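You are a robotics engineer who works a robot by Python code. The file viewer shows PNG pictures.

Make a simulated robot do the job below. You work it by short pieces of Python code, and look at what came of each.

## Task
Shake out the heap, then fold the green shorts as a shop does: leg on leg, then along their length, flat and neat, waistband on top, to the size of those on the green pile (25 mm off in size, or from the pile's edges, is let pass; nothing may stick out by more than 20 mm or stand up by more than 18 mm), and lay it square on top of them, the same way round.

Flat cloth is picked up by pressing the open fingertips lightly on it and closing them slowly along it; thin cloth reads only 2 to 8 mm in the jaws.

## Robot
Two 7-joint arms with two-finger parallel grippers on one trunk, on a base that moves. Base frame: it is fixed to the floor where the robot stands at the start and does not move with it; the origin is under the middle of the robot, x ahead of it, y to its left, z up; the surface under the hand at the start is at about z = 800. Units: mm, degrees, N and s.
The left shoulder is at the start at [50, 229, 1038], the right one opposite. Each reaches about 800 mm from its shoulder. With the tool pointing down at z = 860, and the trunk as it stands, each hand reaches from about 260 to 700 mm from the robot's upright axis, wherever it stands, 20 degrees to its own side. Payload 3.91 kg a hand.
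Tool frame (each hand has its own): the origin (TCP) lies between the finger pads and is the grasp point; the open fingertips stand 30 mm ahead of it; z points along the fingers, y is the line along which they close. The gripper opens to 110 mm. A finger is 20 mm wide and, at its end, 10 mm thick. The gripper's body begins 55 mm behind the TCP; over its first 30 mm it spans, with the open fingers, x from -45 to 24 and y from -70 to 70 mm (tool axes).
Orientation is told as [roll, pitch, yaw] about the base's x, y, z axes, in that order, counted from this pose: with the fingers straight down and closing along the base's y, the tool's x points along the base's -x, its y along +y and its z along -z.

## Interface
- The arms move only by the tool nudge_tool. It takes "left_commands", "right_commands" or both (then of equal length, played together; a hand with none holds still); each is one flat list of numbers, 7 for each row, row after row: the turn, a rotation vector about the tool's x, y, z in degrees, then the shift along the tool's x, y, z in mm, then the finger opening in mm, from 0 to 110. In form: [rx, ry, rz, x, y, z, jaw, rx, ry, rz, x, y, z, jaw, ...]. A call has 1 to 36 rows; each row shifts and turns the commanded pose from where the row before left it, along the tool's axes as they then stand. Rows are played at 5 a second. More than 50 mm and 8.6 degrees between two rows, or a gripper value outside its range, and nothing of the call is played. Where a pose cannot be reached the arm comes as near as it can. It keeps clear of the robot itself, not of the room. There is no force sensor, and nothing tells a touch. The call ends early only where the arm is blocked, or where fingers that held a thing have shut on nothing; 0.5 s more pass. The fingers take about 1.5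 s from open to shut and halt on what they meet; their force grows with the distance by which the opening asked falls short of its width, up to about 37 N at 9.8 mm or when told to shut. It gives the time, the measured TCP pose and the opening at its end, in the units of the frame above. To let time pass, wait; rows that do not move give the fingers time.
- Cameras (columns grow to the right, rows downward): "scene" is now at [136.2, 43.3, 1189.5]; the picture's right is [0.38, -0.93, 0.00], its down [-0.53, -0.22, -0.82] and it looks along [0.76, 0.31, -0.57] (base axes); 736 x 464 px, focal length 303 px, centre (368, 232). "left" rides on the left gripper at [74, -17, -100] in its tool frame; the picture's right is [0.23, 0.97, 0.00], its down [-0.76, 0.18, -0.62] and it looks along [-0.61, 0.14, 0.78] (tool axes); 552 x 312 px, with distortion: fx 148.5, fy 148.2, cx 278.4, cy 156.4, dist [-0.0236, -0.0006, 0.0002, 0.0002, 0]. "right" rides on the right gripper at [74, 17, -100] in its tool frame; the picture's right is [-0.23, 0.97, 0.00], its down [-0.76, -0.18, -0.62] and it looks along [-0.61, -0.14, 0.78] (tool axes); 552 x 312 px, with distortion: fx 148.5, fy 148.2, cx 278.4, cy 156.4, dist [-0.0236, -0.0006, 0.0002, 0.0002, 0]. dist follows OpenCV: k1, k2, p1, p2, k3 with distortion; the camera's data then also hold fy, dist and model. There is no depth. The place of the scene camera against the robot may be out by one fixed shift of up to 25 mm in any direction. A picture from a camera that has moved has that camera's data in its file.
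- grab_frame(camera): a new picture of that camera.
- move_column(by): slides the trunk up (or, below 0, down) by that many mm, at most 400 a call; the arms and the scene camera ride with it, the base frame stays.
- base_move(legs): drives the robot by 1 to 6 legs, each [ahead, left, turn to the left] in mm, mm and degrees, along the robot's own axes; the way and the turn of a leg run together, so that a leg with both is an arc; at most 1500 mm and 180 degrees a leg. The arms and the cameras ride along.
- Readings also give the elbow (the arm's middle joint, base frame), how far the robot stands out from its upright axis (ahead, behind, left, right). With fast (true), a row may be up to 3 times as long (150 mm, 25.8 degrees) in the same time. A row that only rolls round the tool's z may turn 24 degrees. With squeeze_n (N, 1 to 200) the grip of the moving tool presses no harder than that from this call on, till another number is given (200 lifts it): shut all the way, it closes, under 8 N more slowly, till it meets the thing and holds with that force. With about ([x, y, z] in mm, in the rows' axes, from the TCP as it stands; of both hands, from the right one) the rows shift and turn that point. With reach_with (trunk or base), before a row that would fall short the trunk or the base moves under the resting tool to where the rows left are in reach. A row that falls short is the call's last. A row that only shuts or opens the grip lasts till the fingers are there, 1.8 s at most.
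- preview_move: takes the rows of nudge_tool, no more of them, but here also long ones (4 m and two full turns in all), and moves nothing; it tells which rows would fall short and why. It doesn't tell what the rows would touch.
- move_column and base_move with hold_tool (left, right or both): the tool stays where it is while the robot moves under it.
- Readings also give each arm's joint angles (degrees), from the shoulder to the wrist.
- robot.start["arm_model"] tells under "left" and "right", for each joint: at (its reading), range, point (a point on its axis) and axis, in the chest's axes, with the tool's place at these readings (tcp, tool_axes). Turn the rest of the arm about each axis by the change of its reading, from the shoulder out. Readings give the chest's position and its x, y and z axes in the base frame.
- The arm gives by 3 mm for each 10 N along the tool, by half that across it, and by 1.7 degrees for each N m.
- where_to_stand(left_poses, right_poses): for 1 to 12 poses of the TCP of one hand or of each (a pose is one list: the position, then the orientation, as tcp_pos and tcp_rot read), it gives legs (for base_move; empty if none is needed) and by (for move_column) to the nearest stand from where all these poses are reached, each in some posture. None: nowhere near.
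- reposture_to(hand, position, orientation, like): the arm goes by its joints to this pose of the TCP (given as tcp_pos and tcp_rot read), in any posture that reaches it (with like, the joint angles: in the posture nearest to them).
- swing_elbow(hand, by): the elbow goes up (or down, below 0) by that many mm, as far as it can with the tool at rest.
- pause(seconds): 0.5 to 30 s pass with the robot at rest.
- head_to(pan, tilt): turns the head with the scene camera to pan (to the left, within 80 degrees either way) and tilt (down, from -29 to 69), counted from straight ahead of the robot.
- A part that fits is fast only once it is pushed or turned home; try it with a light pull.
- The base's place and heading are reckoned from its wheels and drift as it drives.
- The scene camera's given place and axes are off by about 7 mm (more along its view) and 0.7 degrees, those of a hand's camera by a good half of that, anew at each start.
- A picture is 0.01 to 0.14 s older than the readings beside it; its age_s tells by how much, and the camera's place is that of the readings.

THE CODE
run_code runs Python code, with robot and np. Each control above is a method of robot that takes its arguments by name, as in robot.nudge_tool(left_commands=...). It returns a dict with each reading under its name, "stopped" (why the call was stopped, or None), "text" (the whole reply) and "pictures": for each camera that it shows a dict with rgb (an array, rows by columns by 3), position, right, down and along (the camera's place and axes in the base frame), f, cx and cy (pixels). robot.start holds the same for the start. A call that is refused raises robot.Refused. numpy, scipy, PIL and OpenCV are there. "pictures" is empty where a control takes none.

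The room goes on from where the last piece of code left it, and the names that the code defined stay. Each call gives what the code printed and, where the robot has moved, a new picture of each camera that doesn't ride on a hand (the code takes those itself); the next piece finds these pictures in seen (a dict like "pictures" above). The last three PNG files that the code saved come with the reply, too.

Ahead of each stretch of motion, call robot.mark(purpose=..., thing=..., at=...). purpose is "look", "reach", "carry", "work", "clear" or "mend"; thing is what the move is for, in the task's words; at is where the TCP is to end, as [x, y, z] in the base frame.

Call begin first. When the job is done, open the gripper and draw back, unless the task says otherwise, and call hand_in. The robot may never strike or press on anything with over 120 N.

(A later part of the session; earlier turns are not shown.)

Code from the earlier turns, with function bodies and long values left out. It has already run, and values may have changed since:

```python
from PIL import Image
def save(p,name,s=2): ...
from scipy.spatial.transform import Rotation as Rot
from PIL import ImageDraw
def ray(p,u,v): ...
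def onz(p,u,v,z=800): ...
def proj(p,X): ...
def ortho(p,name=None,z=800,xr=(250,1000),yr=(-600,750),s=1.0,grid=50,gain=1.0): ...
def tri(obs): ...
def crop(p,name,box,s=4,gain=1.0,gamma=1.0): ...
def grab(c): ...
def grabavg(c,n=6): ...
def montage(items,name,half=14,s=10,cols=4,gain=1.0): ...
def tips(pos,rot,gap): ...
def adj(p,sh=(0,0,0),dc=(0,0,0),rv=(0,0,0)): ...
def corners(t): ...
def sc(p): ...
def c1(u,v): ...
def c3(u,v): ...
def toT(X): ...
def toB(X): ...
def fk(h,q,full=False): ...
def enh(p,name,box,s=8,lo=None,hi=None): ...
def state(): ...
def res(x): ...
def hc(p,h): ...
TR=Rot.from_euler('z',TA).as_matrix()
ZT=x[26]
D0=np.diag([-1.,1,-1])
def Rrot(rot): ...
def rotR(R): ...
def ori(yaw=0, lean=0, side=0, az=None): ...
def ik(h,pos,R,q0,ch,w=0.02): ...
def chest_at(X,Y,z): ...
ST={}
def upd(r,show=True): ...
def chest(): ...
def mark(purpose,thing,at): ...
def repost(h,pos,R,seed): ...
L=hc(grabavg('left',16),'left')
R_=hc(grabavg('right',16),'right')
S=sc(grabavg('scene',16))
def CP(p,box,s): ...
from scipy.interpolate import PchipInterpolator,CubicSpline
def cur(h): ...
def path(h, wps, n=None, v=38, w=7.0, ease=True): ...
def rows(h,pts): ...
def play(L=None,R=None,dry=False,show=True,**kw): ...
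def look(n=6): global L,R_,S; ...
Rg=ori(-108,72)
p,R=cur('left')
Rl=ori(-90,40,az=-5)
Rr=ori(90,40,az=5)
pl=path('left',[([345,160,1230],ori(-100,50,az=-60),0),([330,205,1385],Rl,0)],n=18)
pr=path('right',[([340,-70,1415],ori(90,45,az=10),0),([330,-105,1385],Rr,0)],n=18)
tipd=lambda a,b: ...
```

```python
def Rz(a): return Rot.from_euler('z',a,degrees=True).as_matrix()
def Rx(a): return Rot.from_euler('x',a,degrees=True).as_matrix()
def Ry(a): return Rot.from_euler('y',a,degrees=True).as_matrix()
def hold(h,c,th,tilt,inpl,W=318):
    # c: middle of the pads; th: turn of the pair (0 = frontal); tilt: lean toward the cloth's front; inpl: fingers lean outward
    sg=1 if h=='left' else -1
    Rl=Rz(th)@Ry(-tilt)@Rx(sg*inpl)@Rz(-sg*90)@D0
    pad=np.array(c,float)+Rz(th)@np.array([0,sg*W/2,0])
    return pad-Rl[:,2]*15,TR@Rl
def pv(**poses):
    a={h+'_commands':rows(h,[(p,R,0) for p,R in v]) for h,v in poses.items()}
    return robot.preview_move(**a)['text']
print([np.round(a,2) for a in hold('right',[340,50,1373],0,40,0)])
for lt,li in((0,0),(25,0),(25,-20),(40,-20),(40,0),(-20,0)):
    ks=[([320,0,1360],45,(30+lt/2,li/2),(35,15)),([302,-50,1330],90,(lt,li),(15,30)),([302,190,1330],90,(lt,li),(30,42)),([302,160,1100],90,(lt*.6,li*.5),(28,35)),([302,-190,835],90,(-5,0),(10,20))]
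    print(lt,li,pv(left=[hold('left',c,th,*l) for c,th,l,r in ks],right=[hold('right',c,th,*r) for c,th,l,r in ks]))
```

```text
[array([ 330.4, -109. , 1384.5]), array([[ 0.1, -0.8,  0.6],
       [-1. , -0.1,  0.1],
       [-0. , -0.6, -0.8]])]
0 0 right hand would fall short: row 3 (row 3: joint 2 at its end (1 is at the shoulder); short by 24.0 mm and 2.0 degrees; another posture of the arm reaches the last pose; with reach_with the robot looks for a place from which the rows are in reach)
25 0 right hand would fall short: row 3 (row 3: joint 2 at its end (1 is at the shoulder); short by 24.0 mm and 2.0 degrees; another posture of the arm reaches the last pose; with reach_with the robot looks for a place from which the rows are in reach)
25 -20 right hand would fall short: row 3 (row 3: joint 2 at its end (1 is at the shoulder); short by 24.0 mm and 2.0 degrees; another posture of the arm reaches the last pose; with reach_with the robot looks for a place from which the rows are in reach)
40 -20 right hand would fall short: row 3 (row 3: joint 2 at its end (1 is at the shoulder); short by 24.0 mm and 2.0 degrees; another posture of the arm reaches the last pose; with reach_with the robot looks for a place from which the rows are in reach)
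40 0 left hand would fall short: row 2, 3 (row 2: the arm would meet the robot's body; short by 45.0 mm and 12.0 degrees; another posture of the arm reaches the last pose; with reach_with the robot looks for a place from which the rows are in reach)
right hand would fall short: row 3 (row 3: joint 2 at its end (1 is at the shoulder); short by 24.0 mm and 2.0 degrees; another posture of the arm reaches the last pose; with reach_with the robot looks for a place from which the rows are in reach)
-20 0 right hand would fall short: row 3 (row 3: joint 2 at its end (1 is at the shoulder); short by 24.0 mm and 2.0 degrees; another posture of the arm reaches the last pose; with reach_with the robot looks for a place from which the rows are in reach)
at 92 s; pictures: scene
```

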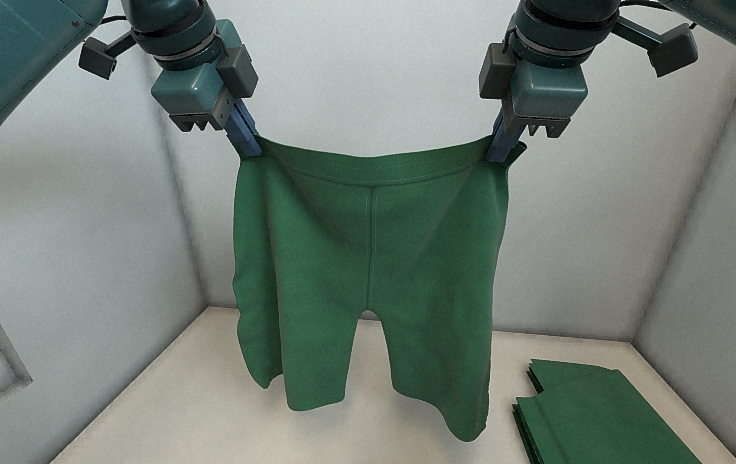

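```python
import matplotlib; matplotlib.use('Agg'); import matplotlib.pyplot as plt
def simchain(Y,Z,Lc=470,N=20,drag=0.3,qd=0.0,mu=0.5,tau=0.07,extra=0.6):
    dt=0.002;ds=Lc/N;T=np.arange(len(Y))*0.2
    x=np.stack([np.full(N+1,float(Y[0])),Z[0]-ds*np.arange(N+1)],1);v=np.zeros_like(x);a=np.array([Y[0],Z[0]],float);b=a.copy();out=[]
    for k in range(int((T[-1]+extra)/dt)):
        t=k*dt;g=np.array([np.interp(t,T,Y),np.interp(t,T,Z)]);a+=(g-a)*dt/tau;b+=(a-b)*dt/tau
        tg=np.gradient(x,axis=0);tg/=np.linalg.norm(tg,axis=1)[:,None];nn=np.stack([-tg[:,1],tg[:,0]],1);vn=(v*nn).sum(1)
        v[:,1]-=9810*dt;v*=1-drag*dt;v-=nn*(qd*vn*np.abs(vn)*dt)[:,None]
        xo=x.copy();x=x+v*dt;x[0]=b
        lap=x[2:]-2*x[1:-1]+x[:-2];c=0.004*lap;x[1:-1]+=2*c;x[2:]-=c;x[:-2]-=c;x[0]=b
        pen=np.maximum(803-x[:,1],0)
        dx=x[:,0]-xo[:,0];x[:,0]-=np.clip(dx,-mu*pen,mu*pen)
        for it in range(12):
            for o in(0,1):
                d=x[o+1::2]-x[o:-1:2];l=np.linalg.norm(d,axis=1)[:,None];c=d*(1-ds/l)/2
                x[o:-1:2]+=c;x[o+1::2]-=c;x[0]=b
            x[:,1]=np.maximum(x[:,1],803)
        v=(x-xo)/dt
        if k%50==0: out.append(x.copy())
    return out
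Yf=[-110,-15,80,170,175,160,135,105,70,35,0,-35,-70,-105,-140,-170,-190,-195]
Zf=[1320,1320,1320,1315,1250,1140,1075,1035,1005,975,947,920,895,872,853,840,833,830]
fig,ax=plt.subplots(3,1,figsize=(10,12))
for A,qd in zip(ax,(0,0.002,0.005)):
    o=simchain(Yf,Zf,qd=qd)
    for xx in o: A.plot(xx[:,0],xx[:,1])
    A.set_aspect('equal');A.set_title(f'qd {qd} hem end {o[-1][-1]} max {max(xx[-1,0] for xx in o):.0f}')
plt.savefig('sim.png',dpi=80)
```

```text
Traceback (most recent call last):
  File "code34", line 2, in <module>
    import matplotlib; matplotlib.use('Agg'); import matplotlib.pyplot as plt
    ^^^^^^^^^^^^^^^^^
ModuleNotFoundError: No module named 'matplotlib'
at 92 s; pictures: none, as the robot has not moved
```

```python
def simchain(Y,Z,Lc=470,N=20,drag=0.3,qd=0.0,mu=0.5,tau=0.07,extra=0.6):
    dt=0.002;ds=Lc/N;T=np.arange(len(Y))*0.2
    x=np.stack([np.full(N+1,float(Y[0])),Z[0]-ds*np.arange(N+1)],1);v=np.zeros_like(x);a=np.array([Y[0],Z[0]],float);b=a.copy();out=[]
    for k in range(int((T[-1]+extra)/dt)):
        t=k*dt;g=np.array([np.interp(t,T,Y),np.interp(t,T,Z)]);a+=(g-a)*dt/tau;b+=(a-b)*dt/tau
        tg=np.gradient(x,axis=0);tg/=np.linalg.norm(tg,axis=1)[:,None]+1e-9;nn=np.stack([-tg[:,1],tg[:,0]],1);vn=(v*nn).sum(1)
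        v[:,1]-=9810*dt;v*=1-drag*dt;v-=nn*(qd*vn*np.abs(vn)*dt)[:,None]
        xo=x.copy();x=x+v*dt;x[0]=b
        lap=x[2:]-2*x[1:-1]+x[:-2];c=0.004*lap;x[1:-1]+=2*c;x[2:]-=c;x[:-2]-=c;x[0]=b
        pen=np.maximum(803-x[:,1],0)
        dx=x[:,0]-xo[:,0];x[:,0]-=np.clip(dx,-mu*pen,mu*pen)
        for it in range(12):
            for o in(0,1):
                d=x[o+1::2]-x[o:-1:2];l=np.linalg.norm(d,axis=1)[:,None];c=d*(1-ds/l)/2
                x[o:-1:2]+=c;x[o+1::2]-=c;x[0]=b
            x[:,1]=np.maximum(x[:,1],803)
        v=(x-xo)/dt
        if k%50==0: out.append(x.copy())
    return out
def drawsim(sims,name):
    I=Image.new('RGB',(1500,420*((len(sims)+1)//2)),'white');D=ImageDraw.Draw(I)
    for i,(lab,o) in enumerate(sims):
        ox,oy=(i%2)*750,(i//2)*420
        for k,xx in enumerate(o):
            D.line([(ox+(a+350)*.7,oy+410-(b-800)*.7) for a,b in xx],fill=((k*37)%200,(k*91)%200,(k*53)%255))
        D.text((ox+5,oy+5),f'{lab} hem end {o[-1][-1]} max {max(xx[-1,0] for xx in o):.0f}',fill='black')
    I.save(name)
Yf=[-110,-15,80,170,175,160,135,105,70,35,0,-35,-70,-105,-140,-170,-190,-195]
Zf=[1320,1320,1320,1315,1250,1140,1075,1035,1005,975,947,920,895,872,853,840,833,830]
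drawsim([(f'qd {qd} drag {dr}',simchain(Yf,Zf,qd=qd,drag=dr)) for qd,dr in((0,.3),(0.002,.3),(0.005,.3),(0,1.5))],'sim.png')
```

```text
at 92 s; pictures: sim.png
```

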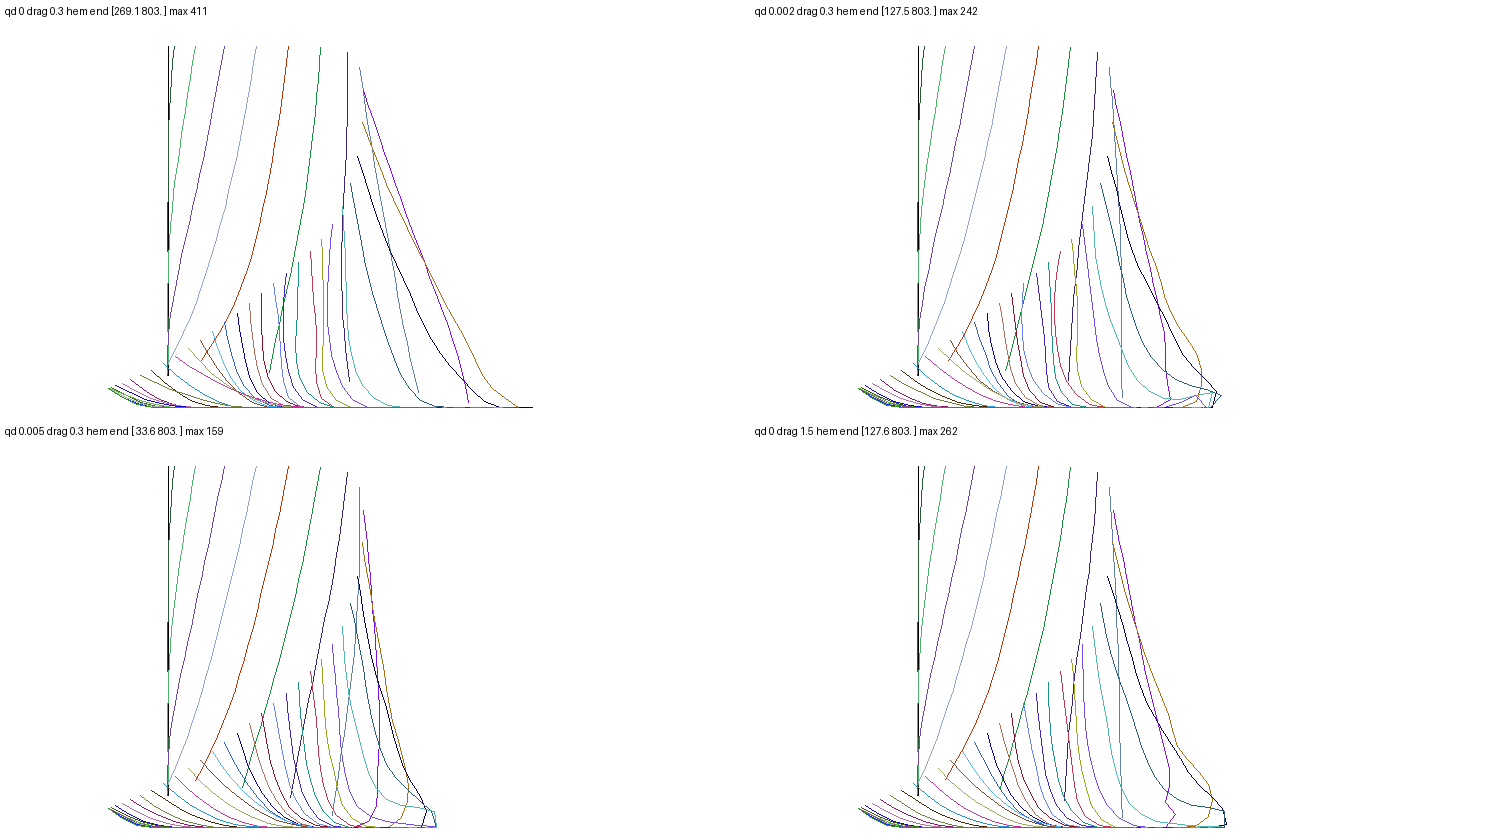

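```python
W=316
def pair(c,th,l,r,W=W): return hold('left',c,th,*l,W=W),hold('right',c,th,*r,W=W)
seq=[(340,1373),(340,1373),(375,1425),(320,1370),(320,1370),(380,1430),(315,1370),(315,1370),(380,1430),(325,1372),(335,1373),(340,1373)]
pl=[];pr=[]
for X,Z in seq:
    a,b=pair([X,50,Z],0,(40,0),(40,4));pl.append((*a,0));pr.append((*b,0))
play(L=pl,R=pr,dry=True)
mark('work','green shorts (shake out)',pl[-1][0])
play(L=pl,R=pr,fast=True)
look(1);save(S,'s.png',1.5)
```

```text
12 rows: every row is in reach
left T [ 330.6  208.  1383.9] z [0.64, -0.0, -0.77] y [0.77, -0.0, 0.64] gap 3.1 q [117, 42, -70, 93, 81, -101, -42] elb [  80.  415. 1352.]
right T [ 329.9 -106.7 1384.8] z [0.64, -0.07, -0.77] y [-0.77, -0.0, -0.64] gap 3.1 q [124, 24, -81, 87, 83, -101, -28] elb [ 110. -347. 1404.]
t 98.1 chest [-180.  -11. 1237.] head [8.0, 22.0] out [540.0, 300.0, 490.0, 400.0]
at 98 s; pictures: scene, s.png
```

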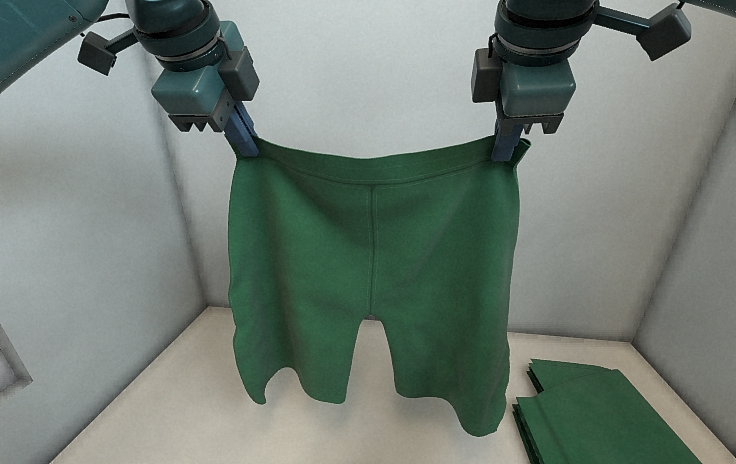

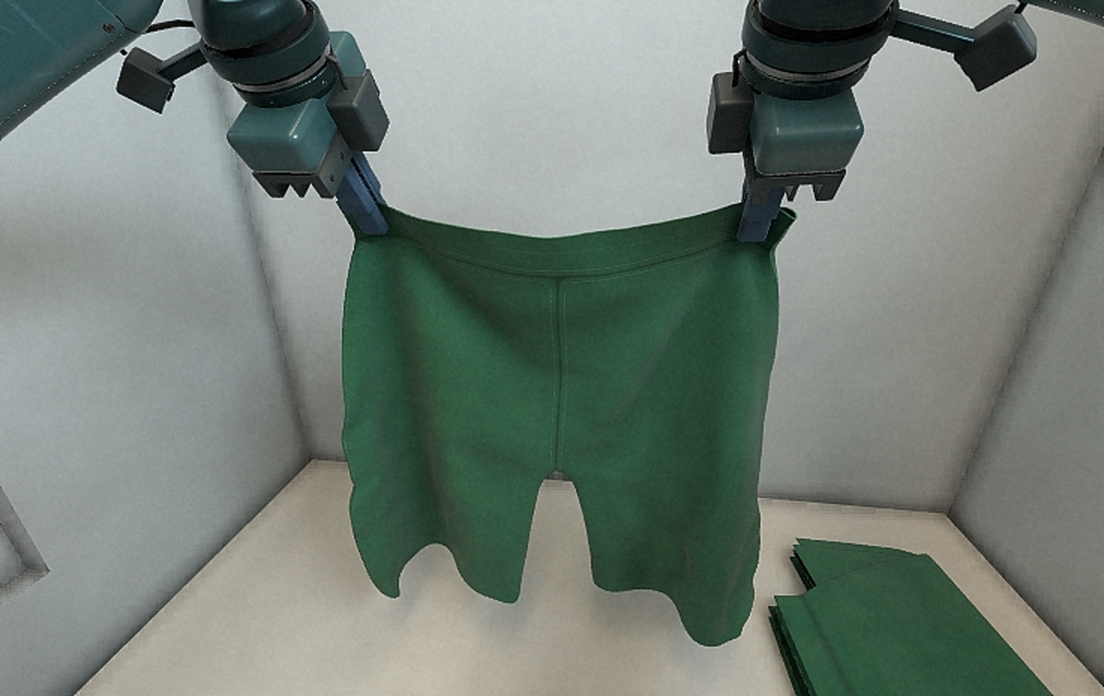

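```python
W=323
def pairpath(keys,n,ease=True,W=W,jaw=0):
    # keys: (c,th,ltilt,linpl,rtilt,rinpl) ; first key is the present one
    K=np.array([np.r_[k[0],k[1:]] for k in keys],float)
    c=[max(np.linalg.norm(K[i+1,:3]-K[i,:3])+2.8*abs(K[i+1,3]-K[i,3]),5*np.abs(K[i+1,3:]-K[i,3:]).max()) for i in range(len(K)-1)]
    t=np.r_[0,np.cumsum(c)];s=np.arange(1,n+1)/n
    if ease:
        a=min(0.3,3/n); s=np.where(s<a,s*s/(2*a),np.where(s>1-a,1-a-(1-s)**2/(2*a),s-a/2))/(1-a)
    V=PchipInterpolator(t,K)(np.clip(s*t[-1],0,t[-1]));pl=[];pr=[]
    for v in V:
        a,b=pair(v[:3],v[3],v[4:6],v[6:8],W);pl.append((*a,jaw));pr.append((*b,jaw))
    return pl,pr
pl,pr=pairpath([([340,50,1373],0,40,0,40,4),([408,47,1350],60,25,0,32,30)],18)
play(L=pl,R=pr,dry=True)
mark('carry','green shorts (to lay them flat)',[145,375,1363])
play(L=pl,R=pr)
r=upd(robot.base_move(legs=[[8,44,30]]))
r=upd(robot.head_to(pan=-5,tilt=36),False)
look(1);save(S,'s.png',1.5)
```

```text
18 rows: right hand would fall short: row 15, 16, 17 (row 15: the arm is stretched; short by 3.0 mm and 1.0 degrees; no clear posture reaches the last pose from here; it does with the base 100.0 mm ahead and 0.0 to the left; it does with the tool turned by [20.0, -18.0, 13.0] degrees about the base axes; with reach_with the robot looks for a place from which the rows are in reach)
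left T [ 266.3  135.8 1366.5] z [0.26, 0.36, -0.89] y [0.52, 0.72, 0.45] gap 3.1 q [146, 20, -112, 83, 115, -106, 15] elb [  42.  306. 1477.]
right T [ 518.8  -52.3 1363. ] z [0.65, 0.11, -0.75] y [-0.51, -0.67, -0.55] gap 3.1 q [116, -12, -74, 6, 76, -76, -114] elb [ 136. -152. 1373.]
t 104.3 chest [-180.   -11.5 1235.8] head [8.0, 22.0] out [730.0, 300.0, 380.0, 300.0]
left T [ 129.9  383.  1366.3] z [0.05, 0.44, -0.89] y [0.09, 0.89, 0.45] gap 3.1 q [146, 20, -112, 83, 115, -106, 15] elb [-149.  418. 1477.]
right T [ 442.6  346.2 1363.1] z [0.51, 0.42, -0.75] y [-0.11, -0.83, -0.54] gap 3.1 q [116, -13, -74, 6, 75, -76, -114] elb [ 161.   69. 1373.]
t 106.7 chest [-182.8   31.9 1235.7] head [8.0, 22.0] out [730.0, 300.0, 380.0, 300.0]
at 108 s; pictures: scene, s.png
```

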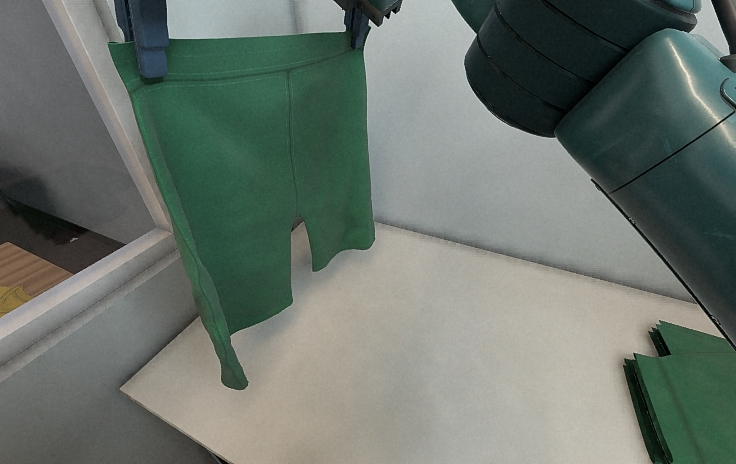

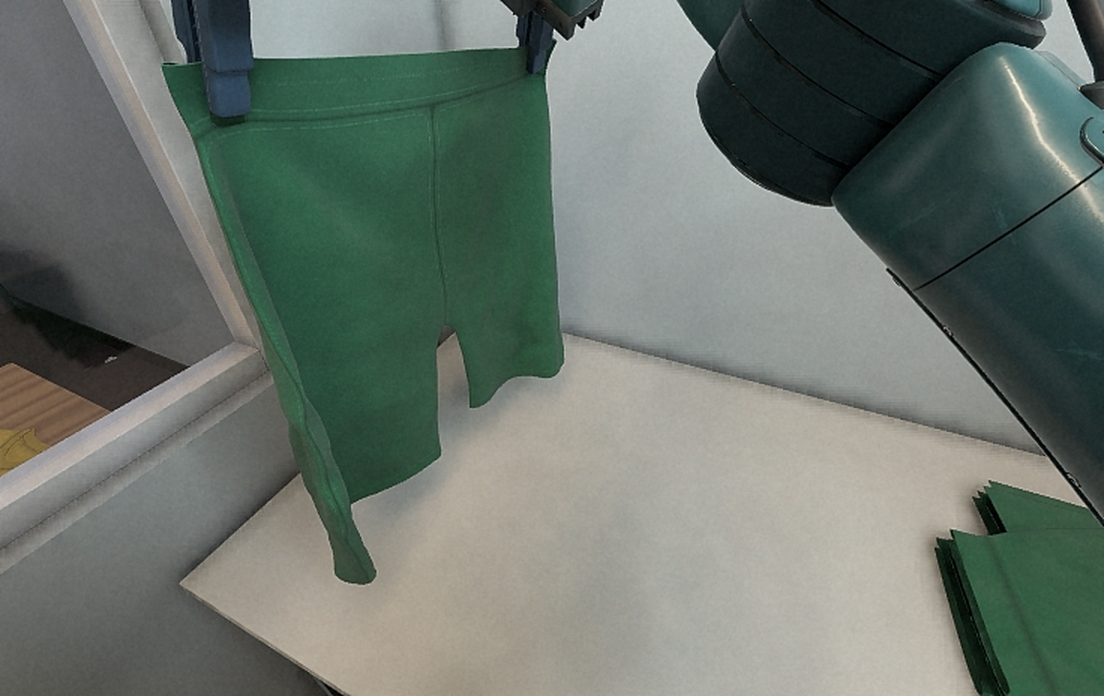

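```python
for i in range(8): grab('scene')
look(1);save(S,'s.png',1.5);save(L,'l.png',2);save(R_,'r.png',2)
```

```text
at 112 s; pictures: s.png, l.png, r.png
```

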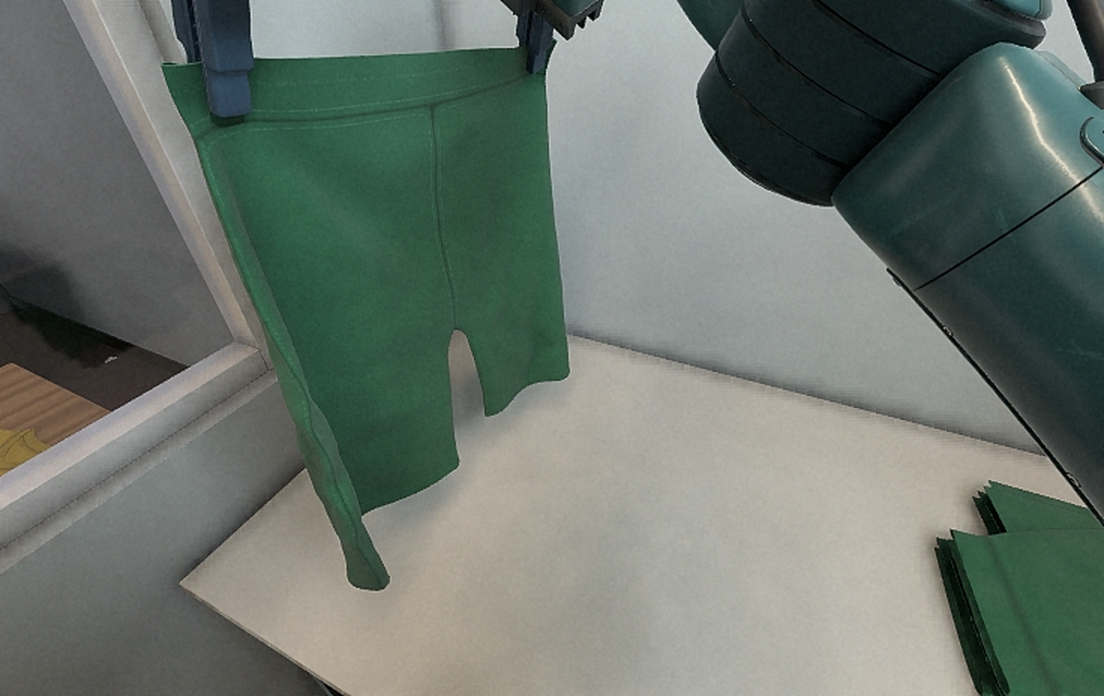

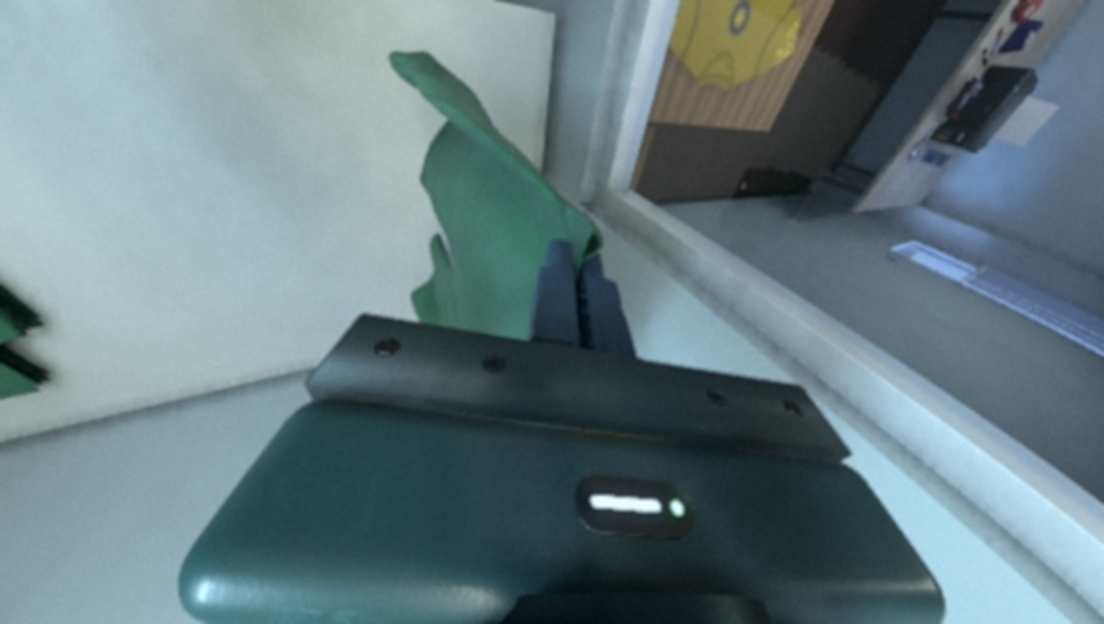

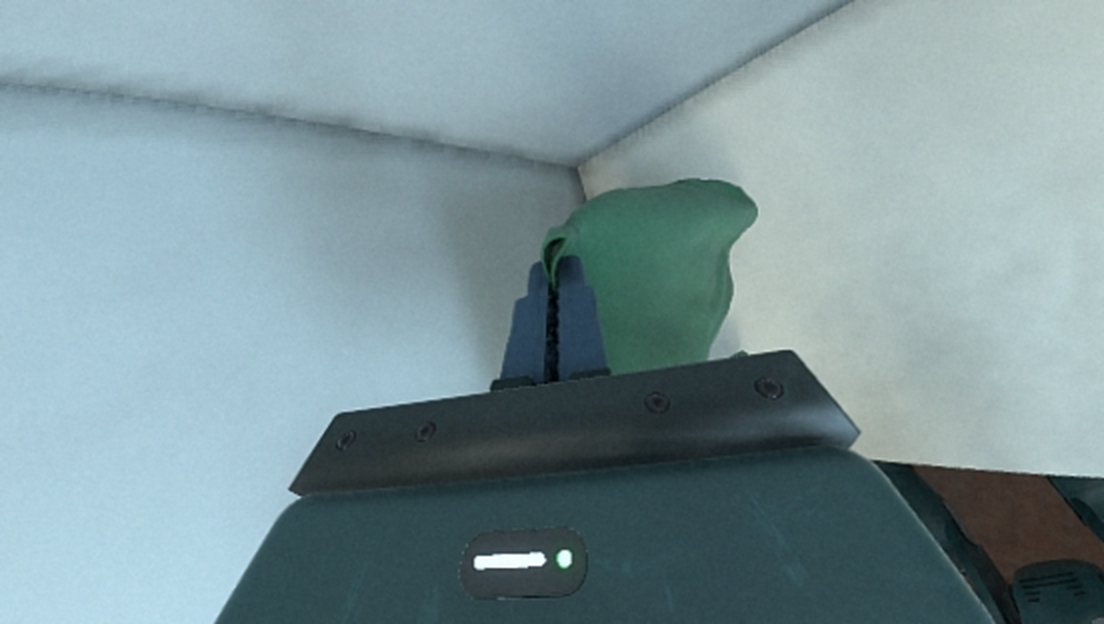

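```python
for n,o in dict(outer=[(S,375/1.5,590/1.5),(L,393/2,55/2)],inner=[(S,459/1.5,465/1.5),(L,421/2,178/2)],inner2=[(S,486/1.5,416/1.5),(L,434/2,236/2)]).items():
    X,e=tri(o);print(n,toT(X),e)
print('table corners',toT(onz(S,180/1.5,583/1.5,ZT)),toT(onz(L,556/2,13/2,ZT)),toT(onz(R_,578/2,166/2,ZT)))
def unpair():
    out=[];pads=[]
    for h in('left','right'):
        p,R=cur(h);pads.append(p+(TR.T@R)[:,2]*15)
    d=pads[0]-pads[1];th=np.degrees(np.arctan2(-d[0],d[1]))
    for h,sg in(('left',1),('right',-1)):
        M=Rz(-th)@TR.T@cur(h)[1]@D0@Rz(sg*90)
        e=Rot.from_matrix(M).as_euler('YXZ',degrees=True);out+=[-e[0],sg*e[1]]
    return ((pads[0]+pads[1])/2,th,*out),np.linalg.norm(d)
k0,w0=unpair();print(k0,w0)
keys=[k0,([298,372,1285],88,20,-5,32,32),([300,300,1235],90,15,-5,25,30),([300,110,1085],90,5,0,18,25)]
pl,pr=pairpath(keys,16)
play(L=pl,R=pr,dry=True)
```

```text
outer [ 77.9 361.8 871. ] [3.3 3.3]
inner [246.4 370.8 883.1] [3.7 3.7]
inner2 [346.6 381.2 888.1] [4.1 4.1]
table corners [ -3.3 631.  801.5] [ -2.8 632.6 801.5] [702.  639.6 801.5]
(array([ 290.3,  371.3, 1352.1]), np.float64(83.34834465902952), np.float64(26.499274508904005), np.float64(0.22682344049073588), np.float64(32.46892488447495), np.float64(27.437179971110886)) 322.0836857001296
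16 rows: every row is in reach
at 114 s; pictures: scene
```

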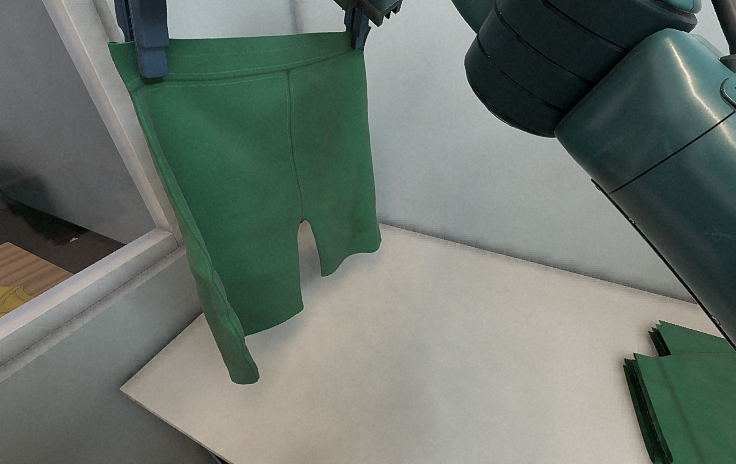

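```python
keys=[k0,([296,378,1290],88,20,-5,33,32),([298,295,1238],90,15,-5,25,30),([298,110,1088],90,5,0,18,25)]
pl,pr=pairpath(keys,18)
def ok(**k):
    a={('left' if n=='L' else 'right')+'_commands':rows('left' if n=='L' else 'right',v) for n,v in k.items()}
    t=robot.preview_move(**a)['text']
    if 'every row is in reach' not in t: print(t)
    return 'every row is in reach' in t
if ok(L=pl,R=pr):
    mark('carry','green shorts (lay them flat)',pl[-1][0])
    play(L=pl,R=pr)
    look(1);save(S,'s.png',1.5);save(L,'l.png',2);save(R_,'r.png',2)
```

```text
left T [ 136.4  108.8 1102.7] z [0.01, 0.09, -1.0] y [0.0, 1.0, 0.09] gap 3.1 q [125, -8, -108, 99, 122, -70, 64] elb [  -8.  331. 1407.]
right T [ 452.2  105.8 1101. ] z [0.43, 0.28, -0.86] y [-0.0, -0.95, -0.31] gap 3.1 q [88, 51, -82, 96, 68, -73, -99] elb [ 274. -230. 1230.]
t 120.3 chest [-183.    32.  1235.8] head [-5.0, 36.0] out [610.0, 300.0, 300.0, 520.0]
at 121 s; pictures: scene, s.png, l.png, r.png
```

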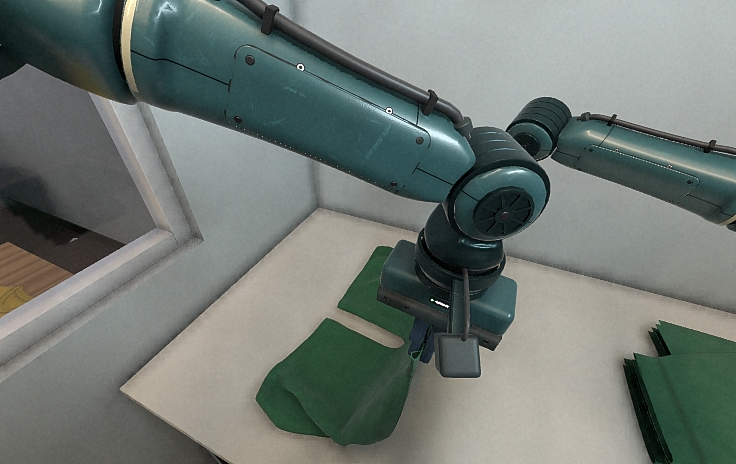

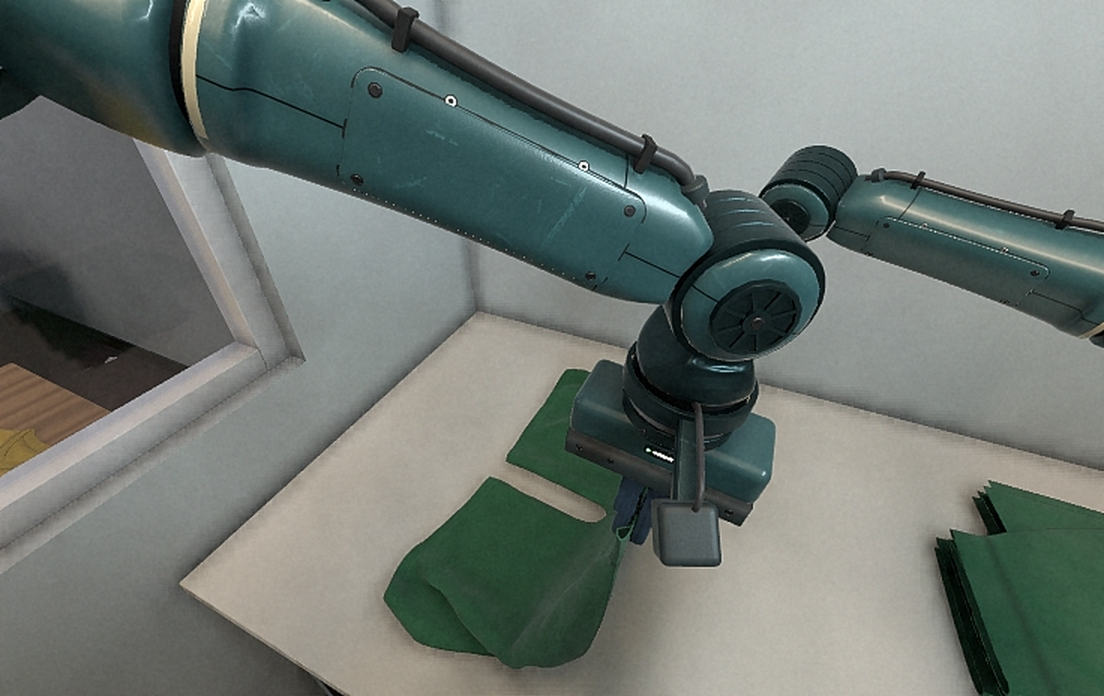

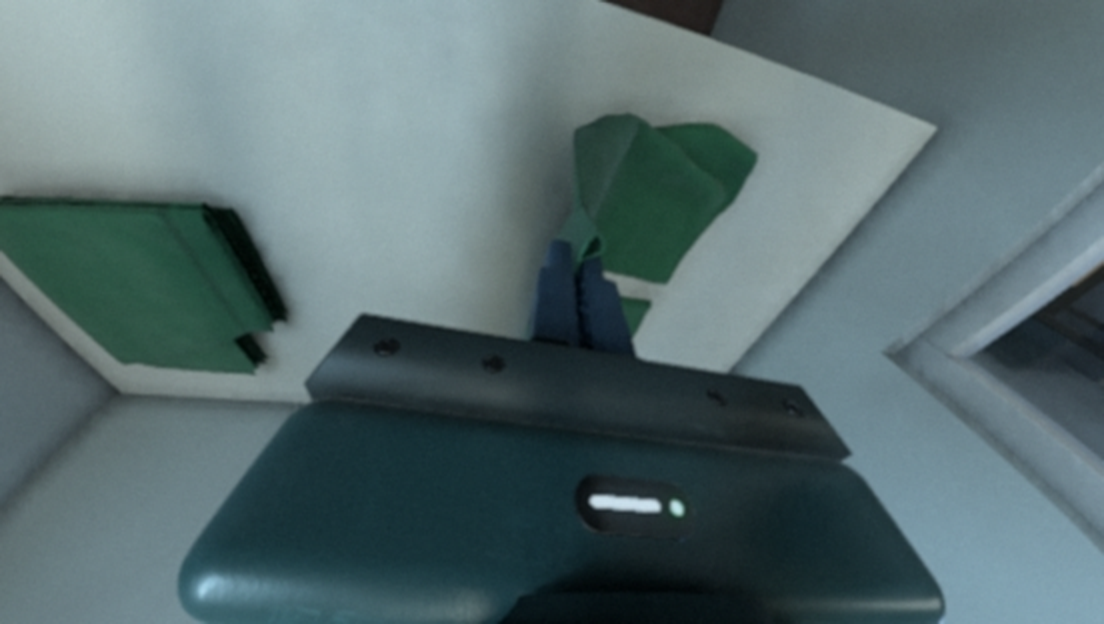

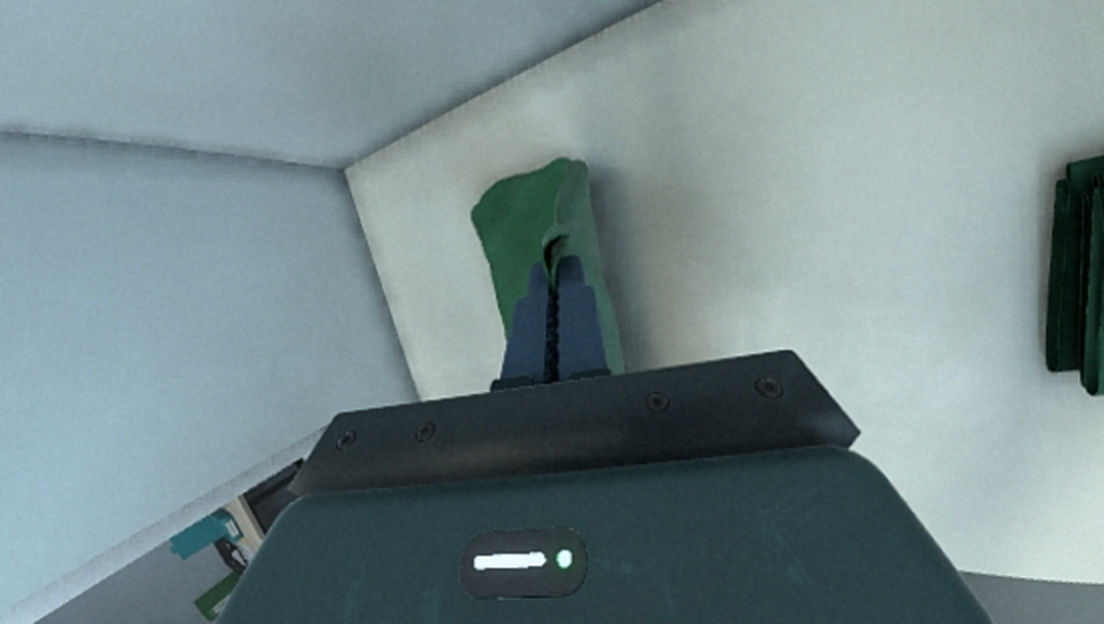

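```python
mark('carry','green shorts (lay them flat)',[137,-175,845])
r=upd(robot.base_move(legs=[[-4,-14,-30]],hold_tool='both'))
r=upd(robot.head_to(pan=3,tilt=41),False)
k0,w0=unpair();print(k0,w0)
keys=[k0,([298,-40,955],90,5,0,15,22),([298,-135,862],90,5,0,15,20),([298,-180,828],90,5,0,18,20)]
pl,pr=pairpath(keys,16)
print(ok(L=pl,R=pr))
```

```text
left T [ 137.5  108.1 1102.7] z [0.0, 0.09, -1.0] y [0.0, 1.0, 0.09] gap 3.1 q [134, 22, -122, 125, 120, -65, 82] elb [  82.  351. 1433.]
right T [ 453.1  104.5 1100.4] z [0.42, 0.28, -0.86] y [-0.0, -0.95, -0.31] gap 3.1 q [90, -3, -82, 50, 74, -67, -121] elb [ 177. -175. 1235.]
t 125.6 chest [-182.5   17.7 1235.1] head [-5.0, 36.0] out [680.0, 300.0, 400.0, 300.0]
(array([ 298.5,  109.2, 1087.5]), np.float64(89.87400061906973), np.float64(5.299989061751599), np.float64(-0.010783188353673433), np.float64(18.209607838004178), np.float64(24.880561458835466)) 321.96318373111416
left hand would fall short: row 15, 16 (row 15: the arm would meet the robot's body; short by 13.0 mm and 0.0 degrees; no clear posture reaches the last pose from here; it does with the base -71.0 mm ahead and -71.0 to the left; it does with the tool turned by [-15.0, -1.0, 0.0] degrees about the base axes; with reach_with the robot looks for a place from which the rows are in reach)
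False
at 127 s; pictures: scene
```

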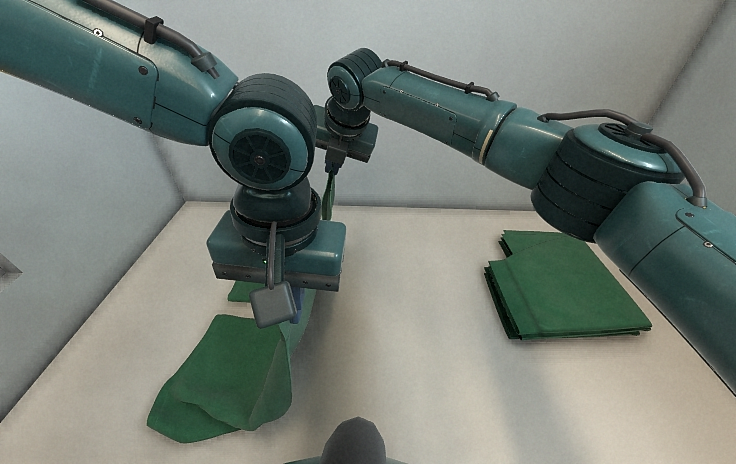

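```python
keys=[k0,([298,-40,955],90,2,0,15,22),([298,-132,862],90,-2,0,15,20),([298,-174,828],90,-3,0,18,20)]
pl,pr=pairpath(keys,16)
if ok(L=pl,R=pr):
    play(L=pl,R=pr)
    look(2);save(S,'s.png',2);save(L,'l.png',2);save(R_,'r.png',2)
```

```text
left T [ 136.7 -173.4  842.9] z [-0.01, -0.05, -1.0] y [-0.0, 1.0, -0.05] gap 3.1 q [70, -21, -111, 66, 78, -68, 93] elb [ 131.  118. 1134.]
right T [ 455.  -178.7  841.6] z [0.35, 0.29, -0.89] y [-0.0, -0.95, -0.31] gap 3.1 q [63, 28, -82, 52, 84, -46, -157] elb [ 124. -337. 1110.]
t 131.0 chest [-182.8   18.1 1234.8] head [2.9, 41.0] out [690.0, 300.0, 300.0, 420.0]
at 131 s; pictures: scene, s.png, l.png, r.png
```

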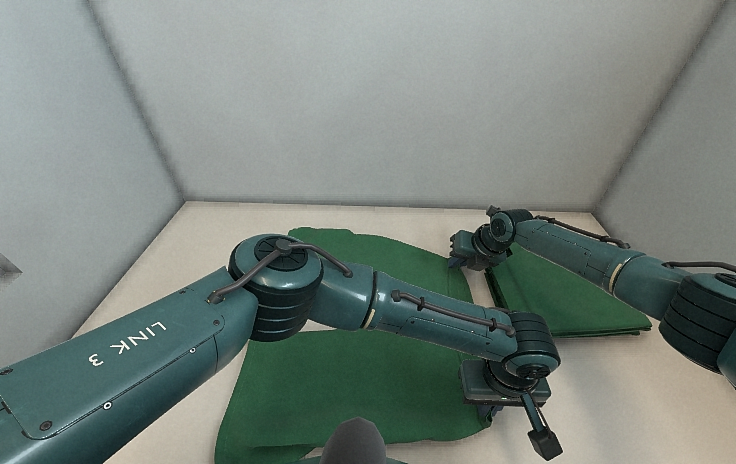

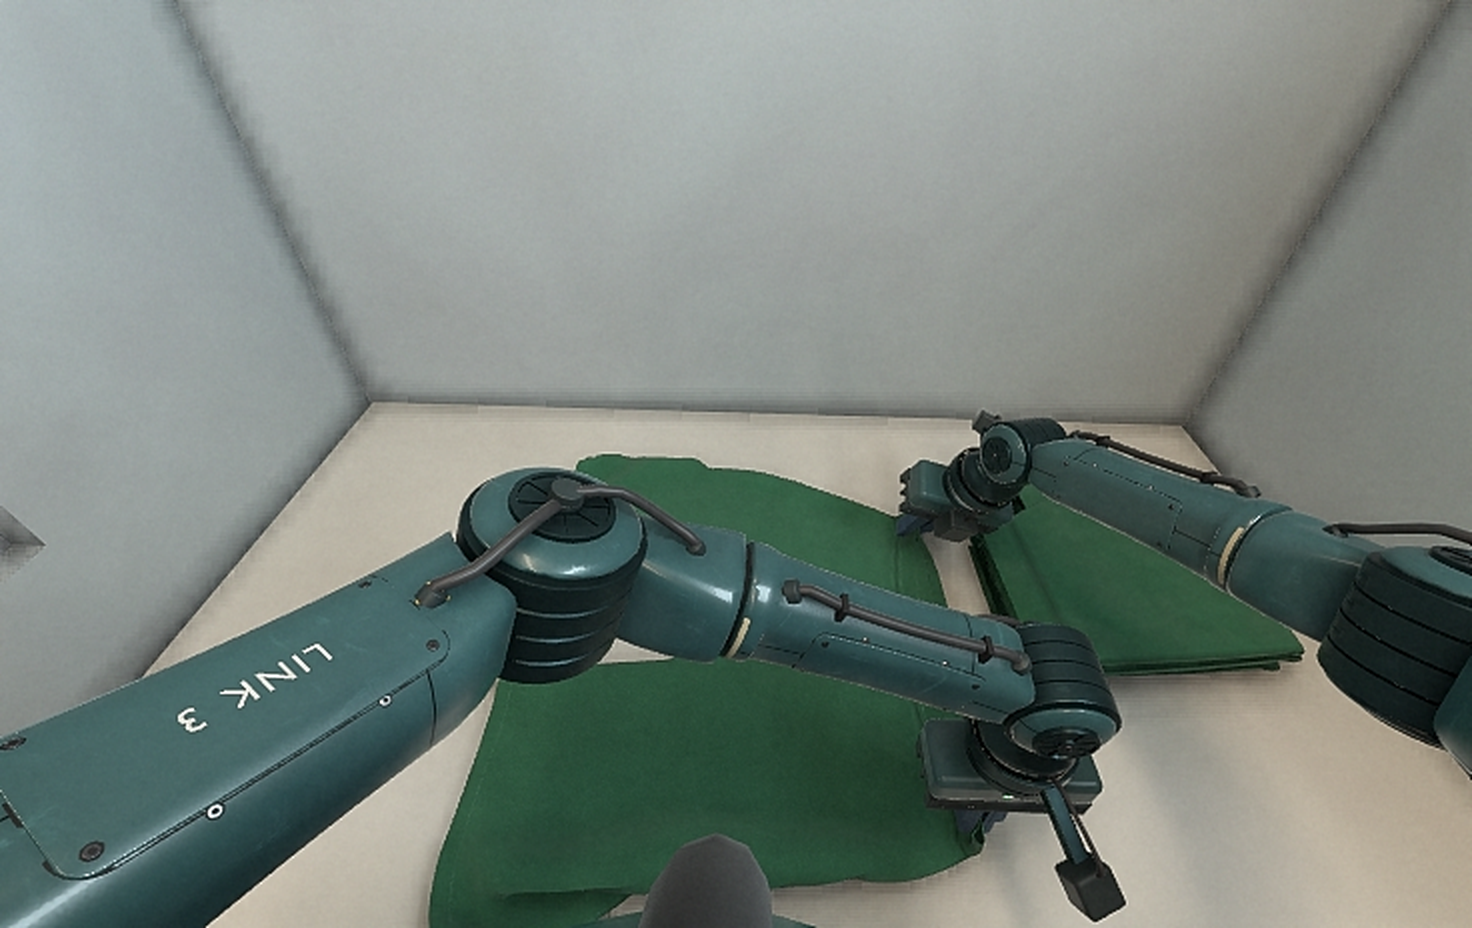

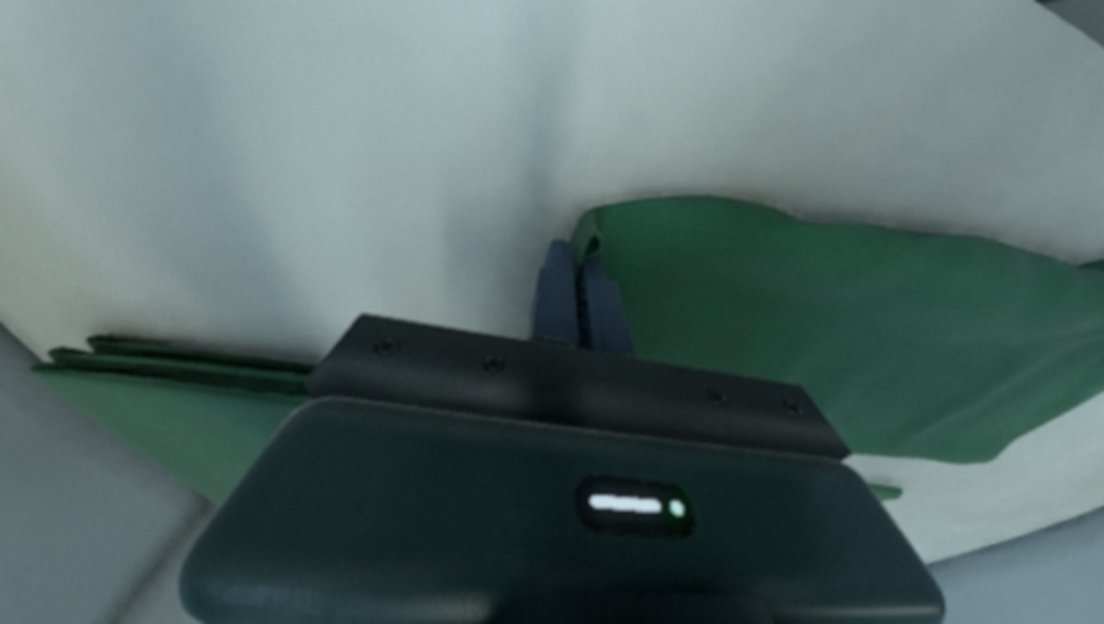

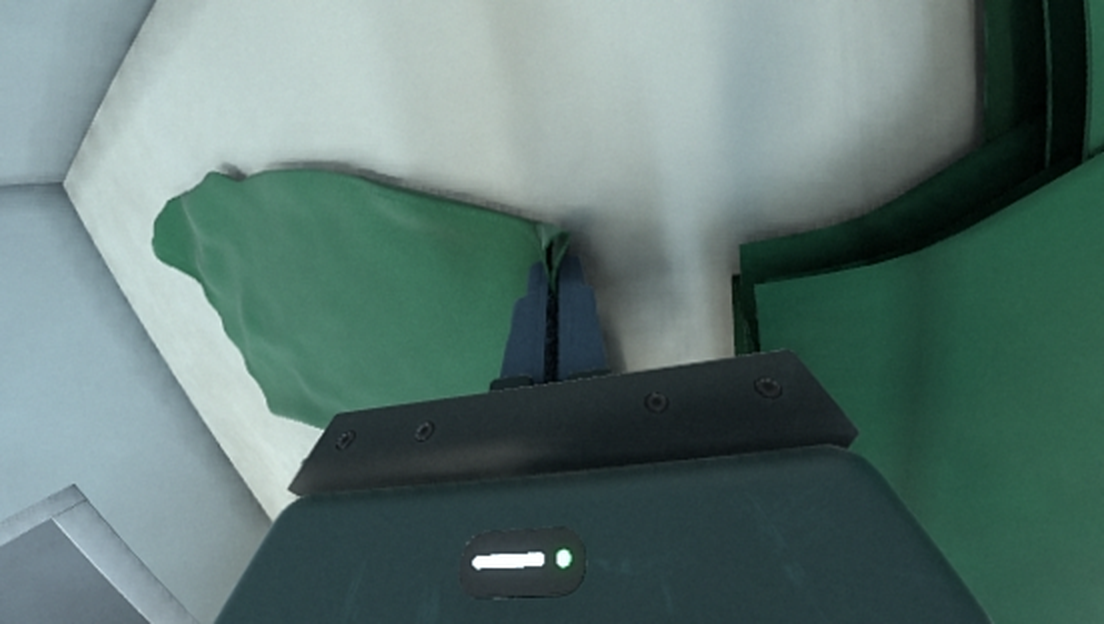

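```python
pL,RL=cur('left');pR,RR=cur('right')
mark('clear','green shorts',[137,-175,900])
play(L=[(pL,RL,50)],R=[(pR,RR,50)],show=False)
pl=path('left',[(pL+[0,4,50],RL,60),([135,-80,960],ori(10,0),60),([90,200,990],ori(20,0),60),([70,340,980],ori(30,0),60)],n=27)
pr=path('right',[(pR+[-12,-14,50],RR,60),([370,-230,970],ori(140,15,az=10),60),([230,-270,990],ori(90,5,az=10),60),([150,-260,980],ori(60,0),60)],n=27)
if ok(L=pl,R=pr):
    mark('reach','near hem and waistband corners of the green shorts',[70,340,980])
    play(L=pl,R=pr)
    look(6);save(S,'s.png',2);save(L,'l.png',2);save(R_,'r.png',2)
```

```text
left hand would fall short: row 23 (row 23: joint 4 at its end (1 is at the shoulder); short by 24.0 mm and 2.0 degrees; another posture of the arm reaches the last pose; with reach_with the robot looks for a place from which the rows are in reach)
at 132 s; pictures: scene
```

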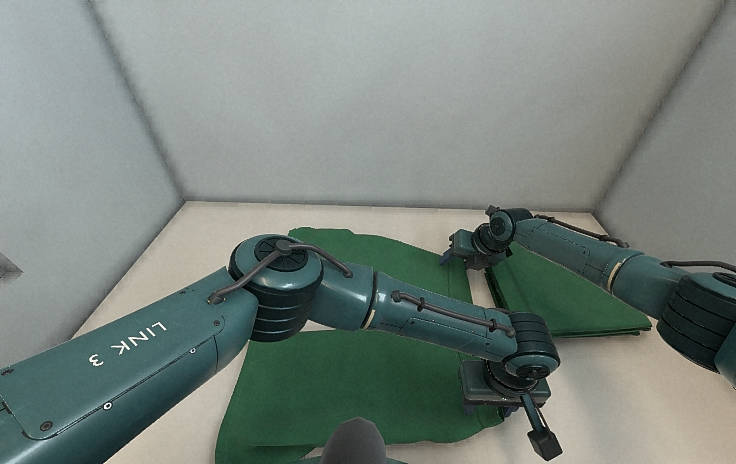

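```python
pL,RL=cur('left');pR,RR=cur('right')
pl=path('left',[(pL+[0,4,45],RL,60),([140,-70,925],ori(10,0),60),([125,200,930],ori(20,0),60),([85,350,925],ori(30,0),60)],n=25)
pr=path('right',[(pR+[-12,-14,50],RR,60),([370,-225,960],ori(140,15,az=10),60),([230,-250,960],ori(90,5,az=10),60),([135,-250,935],ori(60,0),60)],n=25)
if ok(L=pl,R=pr):
    mark('reach','near hem and waistband corners of the green shorts',[85,350,925])
    play(L=pl,R=pr)
    look(6);save(S,'s.png',2);save(L,'l.png',2);save(R_,'r.png',2)
```

```text
left T [ 85.8 350.4 922.3] z [0.0, -0.0, -1.0] y [-0.49, 0.87, -0.01] gap 60.5 q [91, 87, -121, 135, 68, -69, 81] elb [-103.  556. 1226.]
right T [ 134.5 -252.9  933. ] z [-0.0, -0.01, -1.0] y [-0.87, 0.5, -0.0] gap 60.5 q [62, 72, -85, 130, 69, -80, 1] elb [ -26. -498. 1183.]
t 137.4 chest [-182.8   18.2 1235.2] head [2.9, 41.0] out [380.0, 300.0, 600.0, 580.0]
at 137 s; pictures: scene, s.png, l.png, r.png
```

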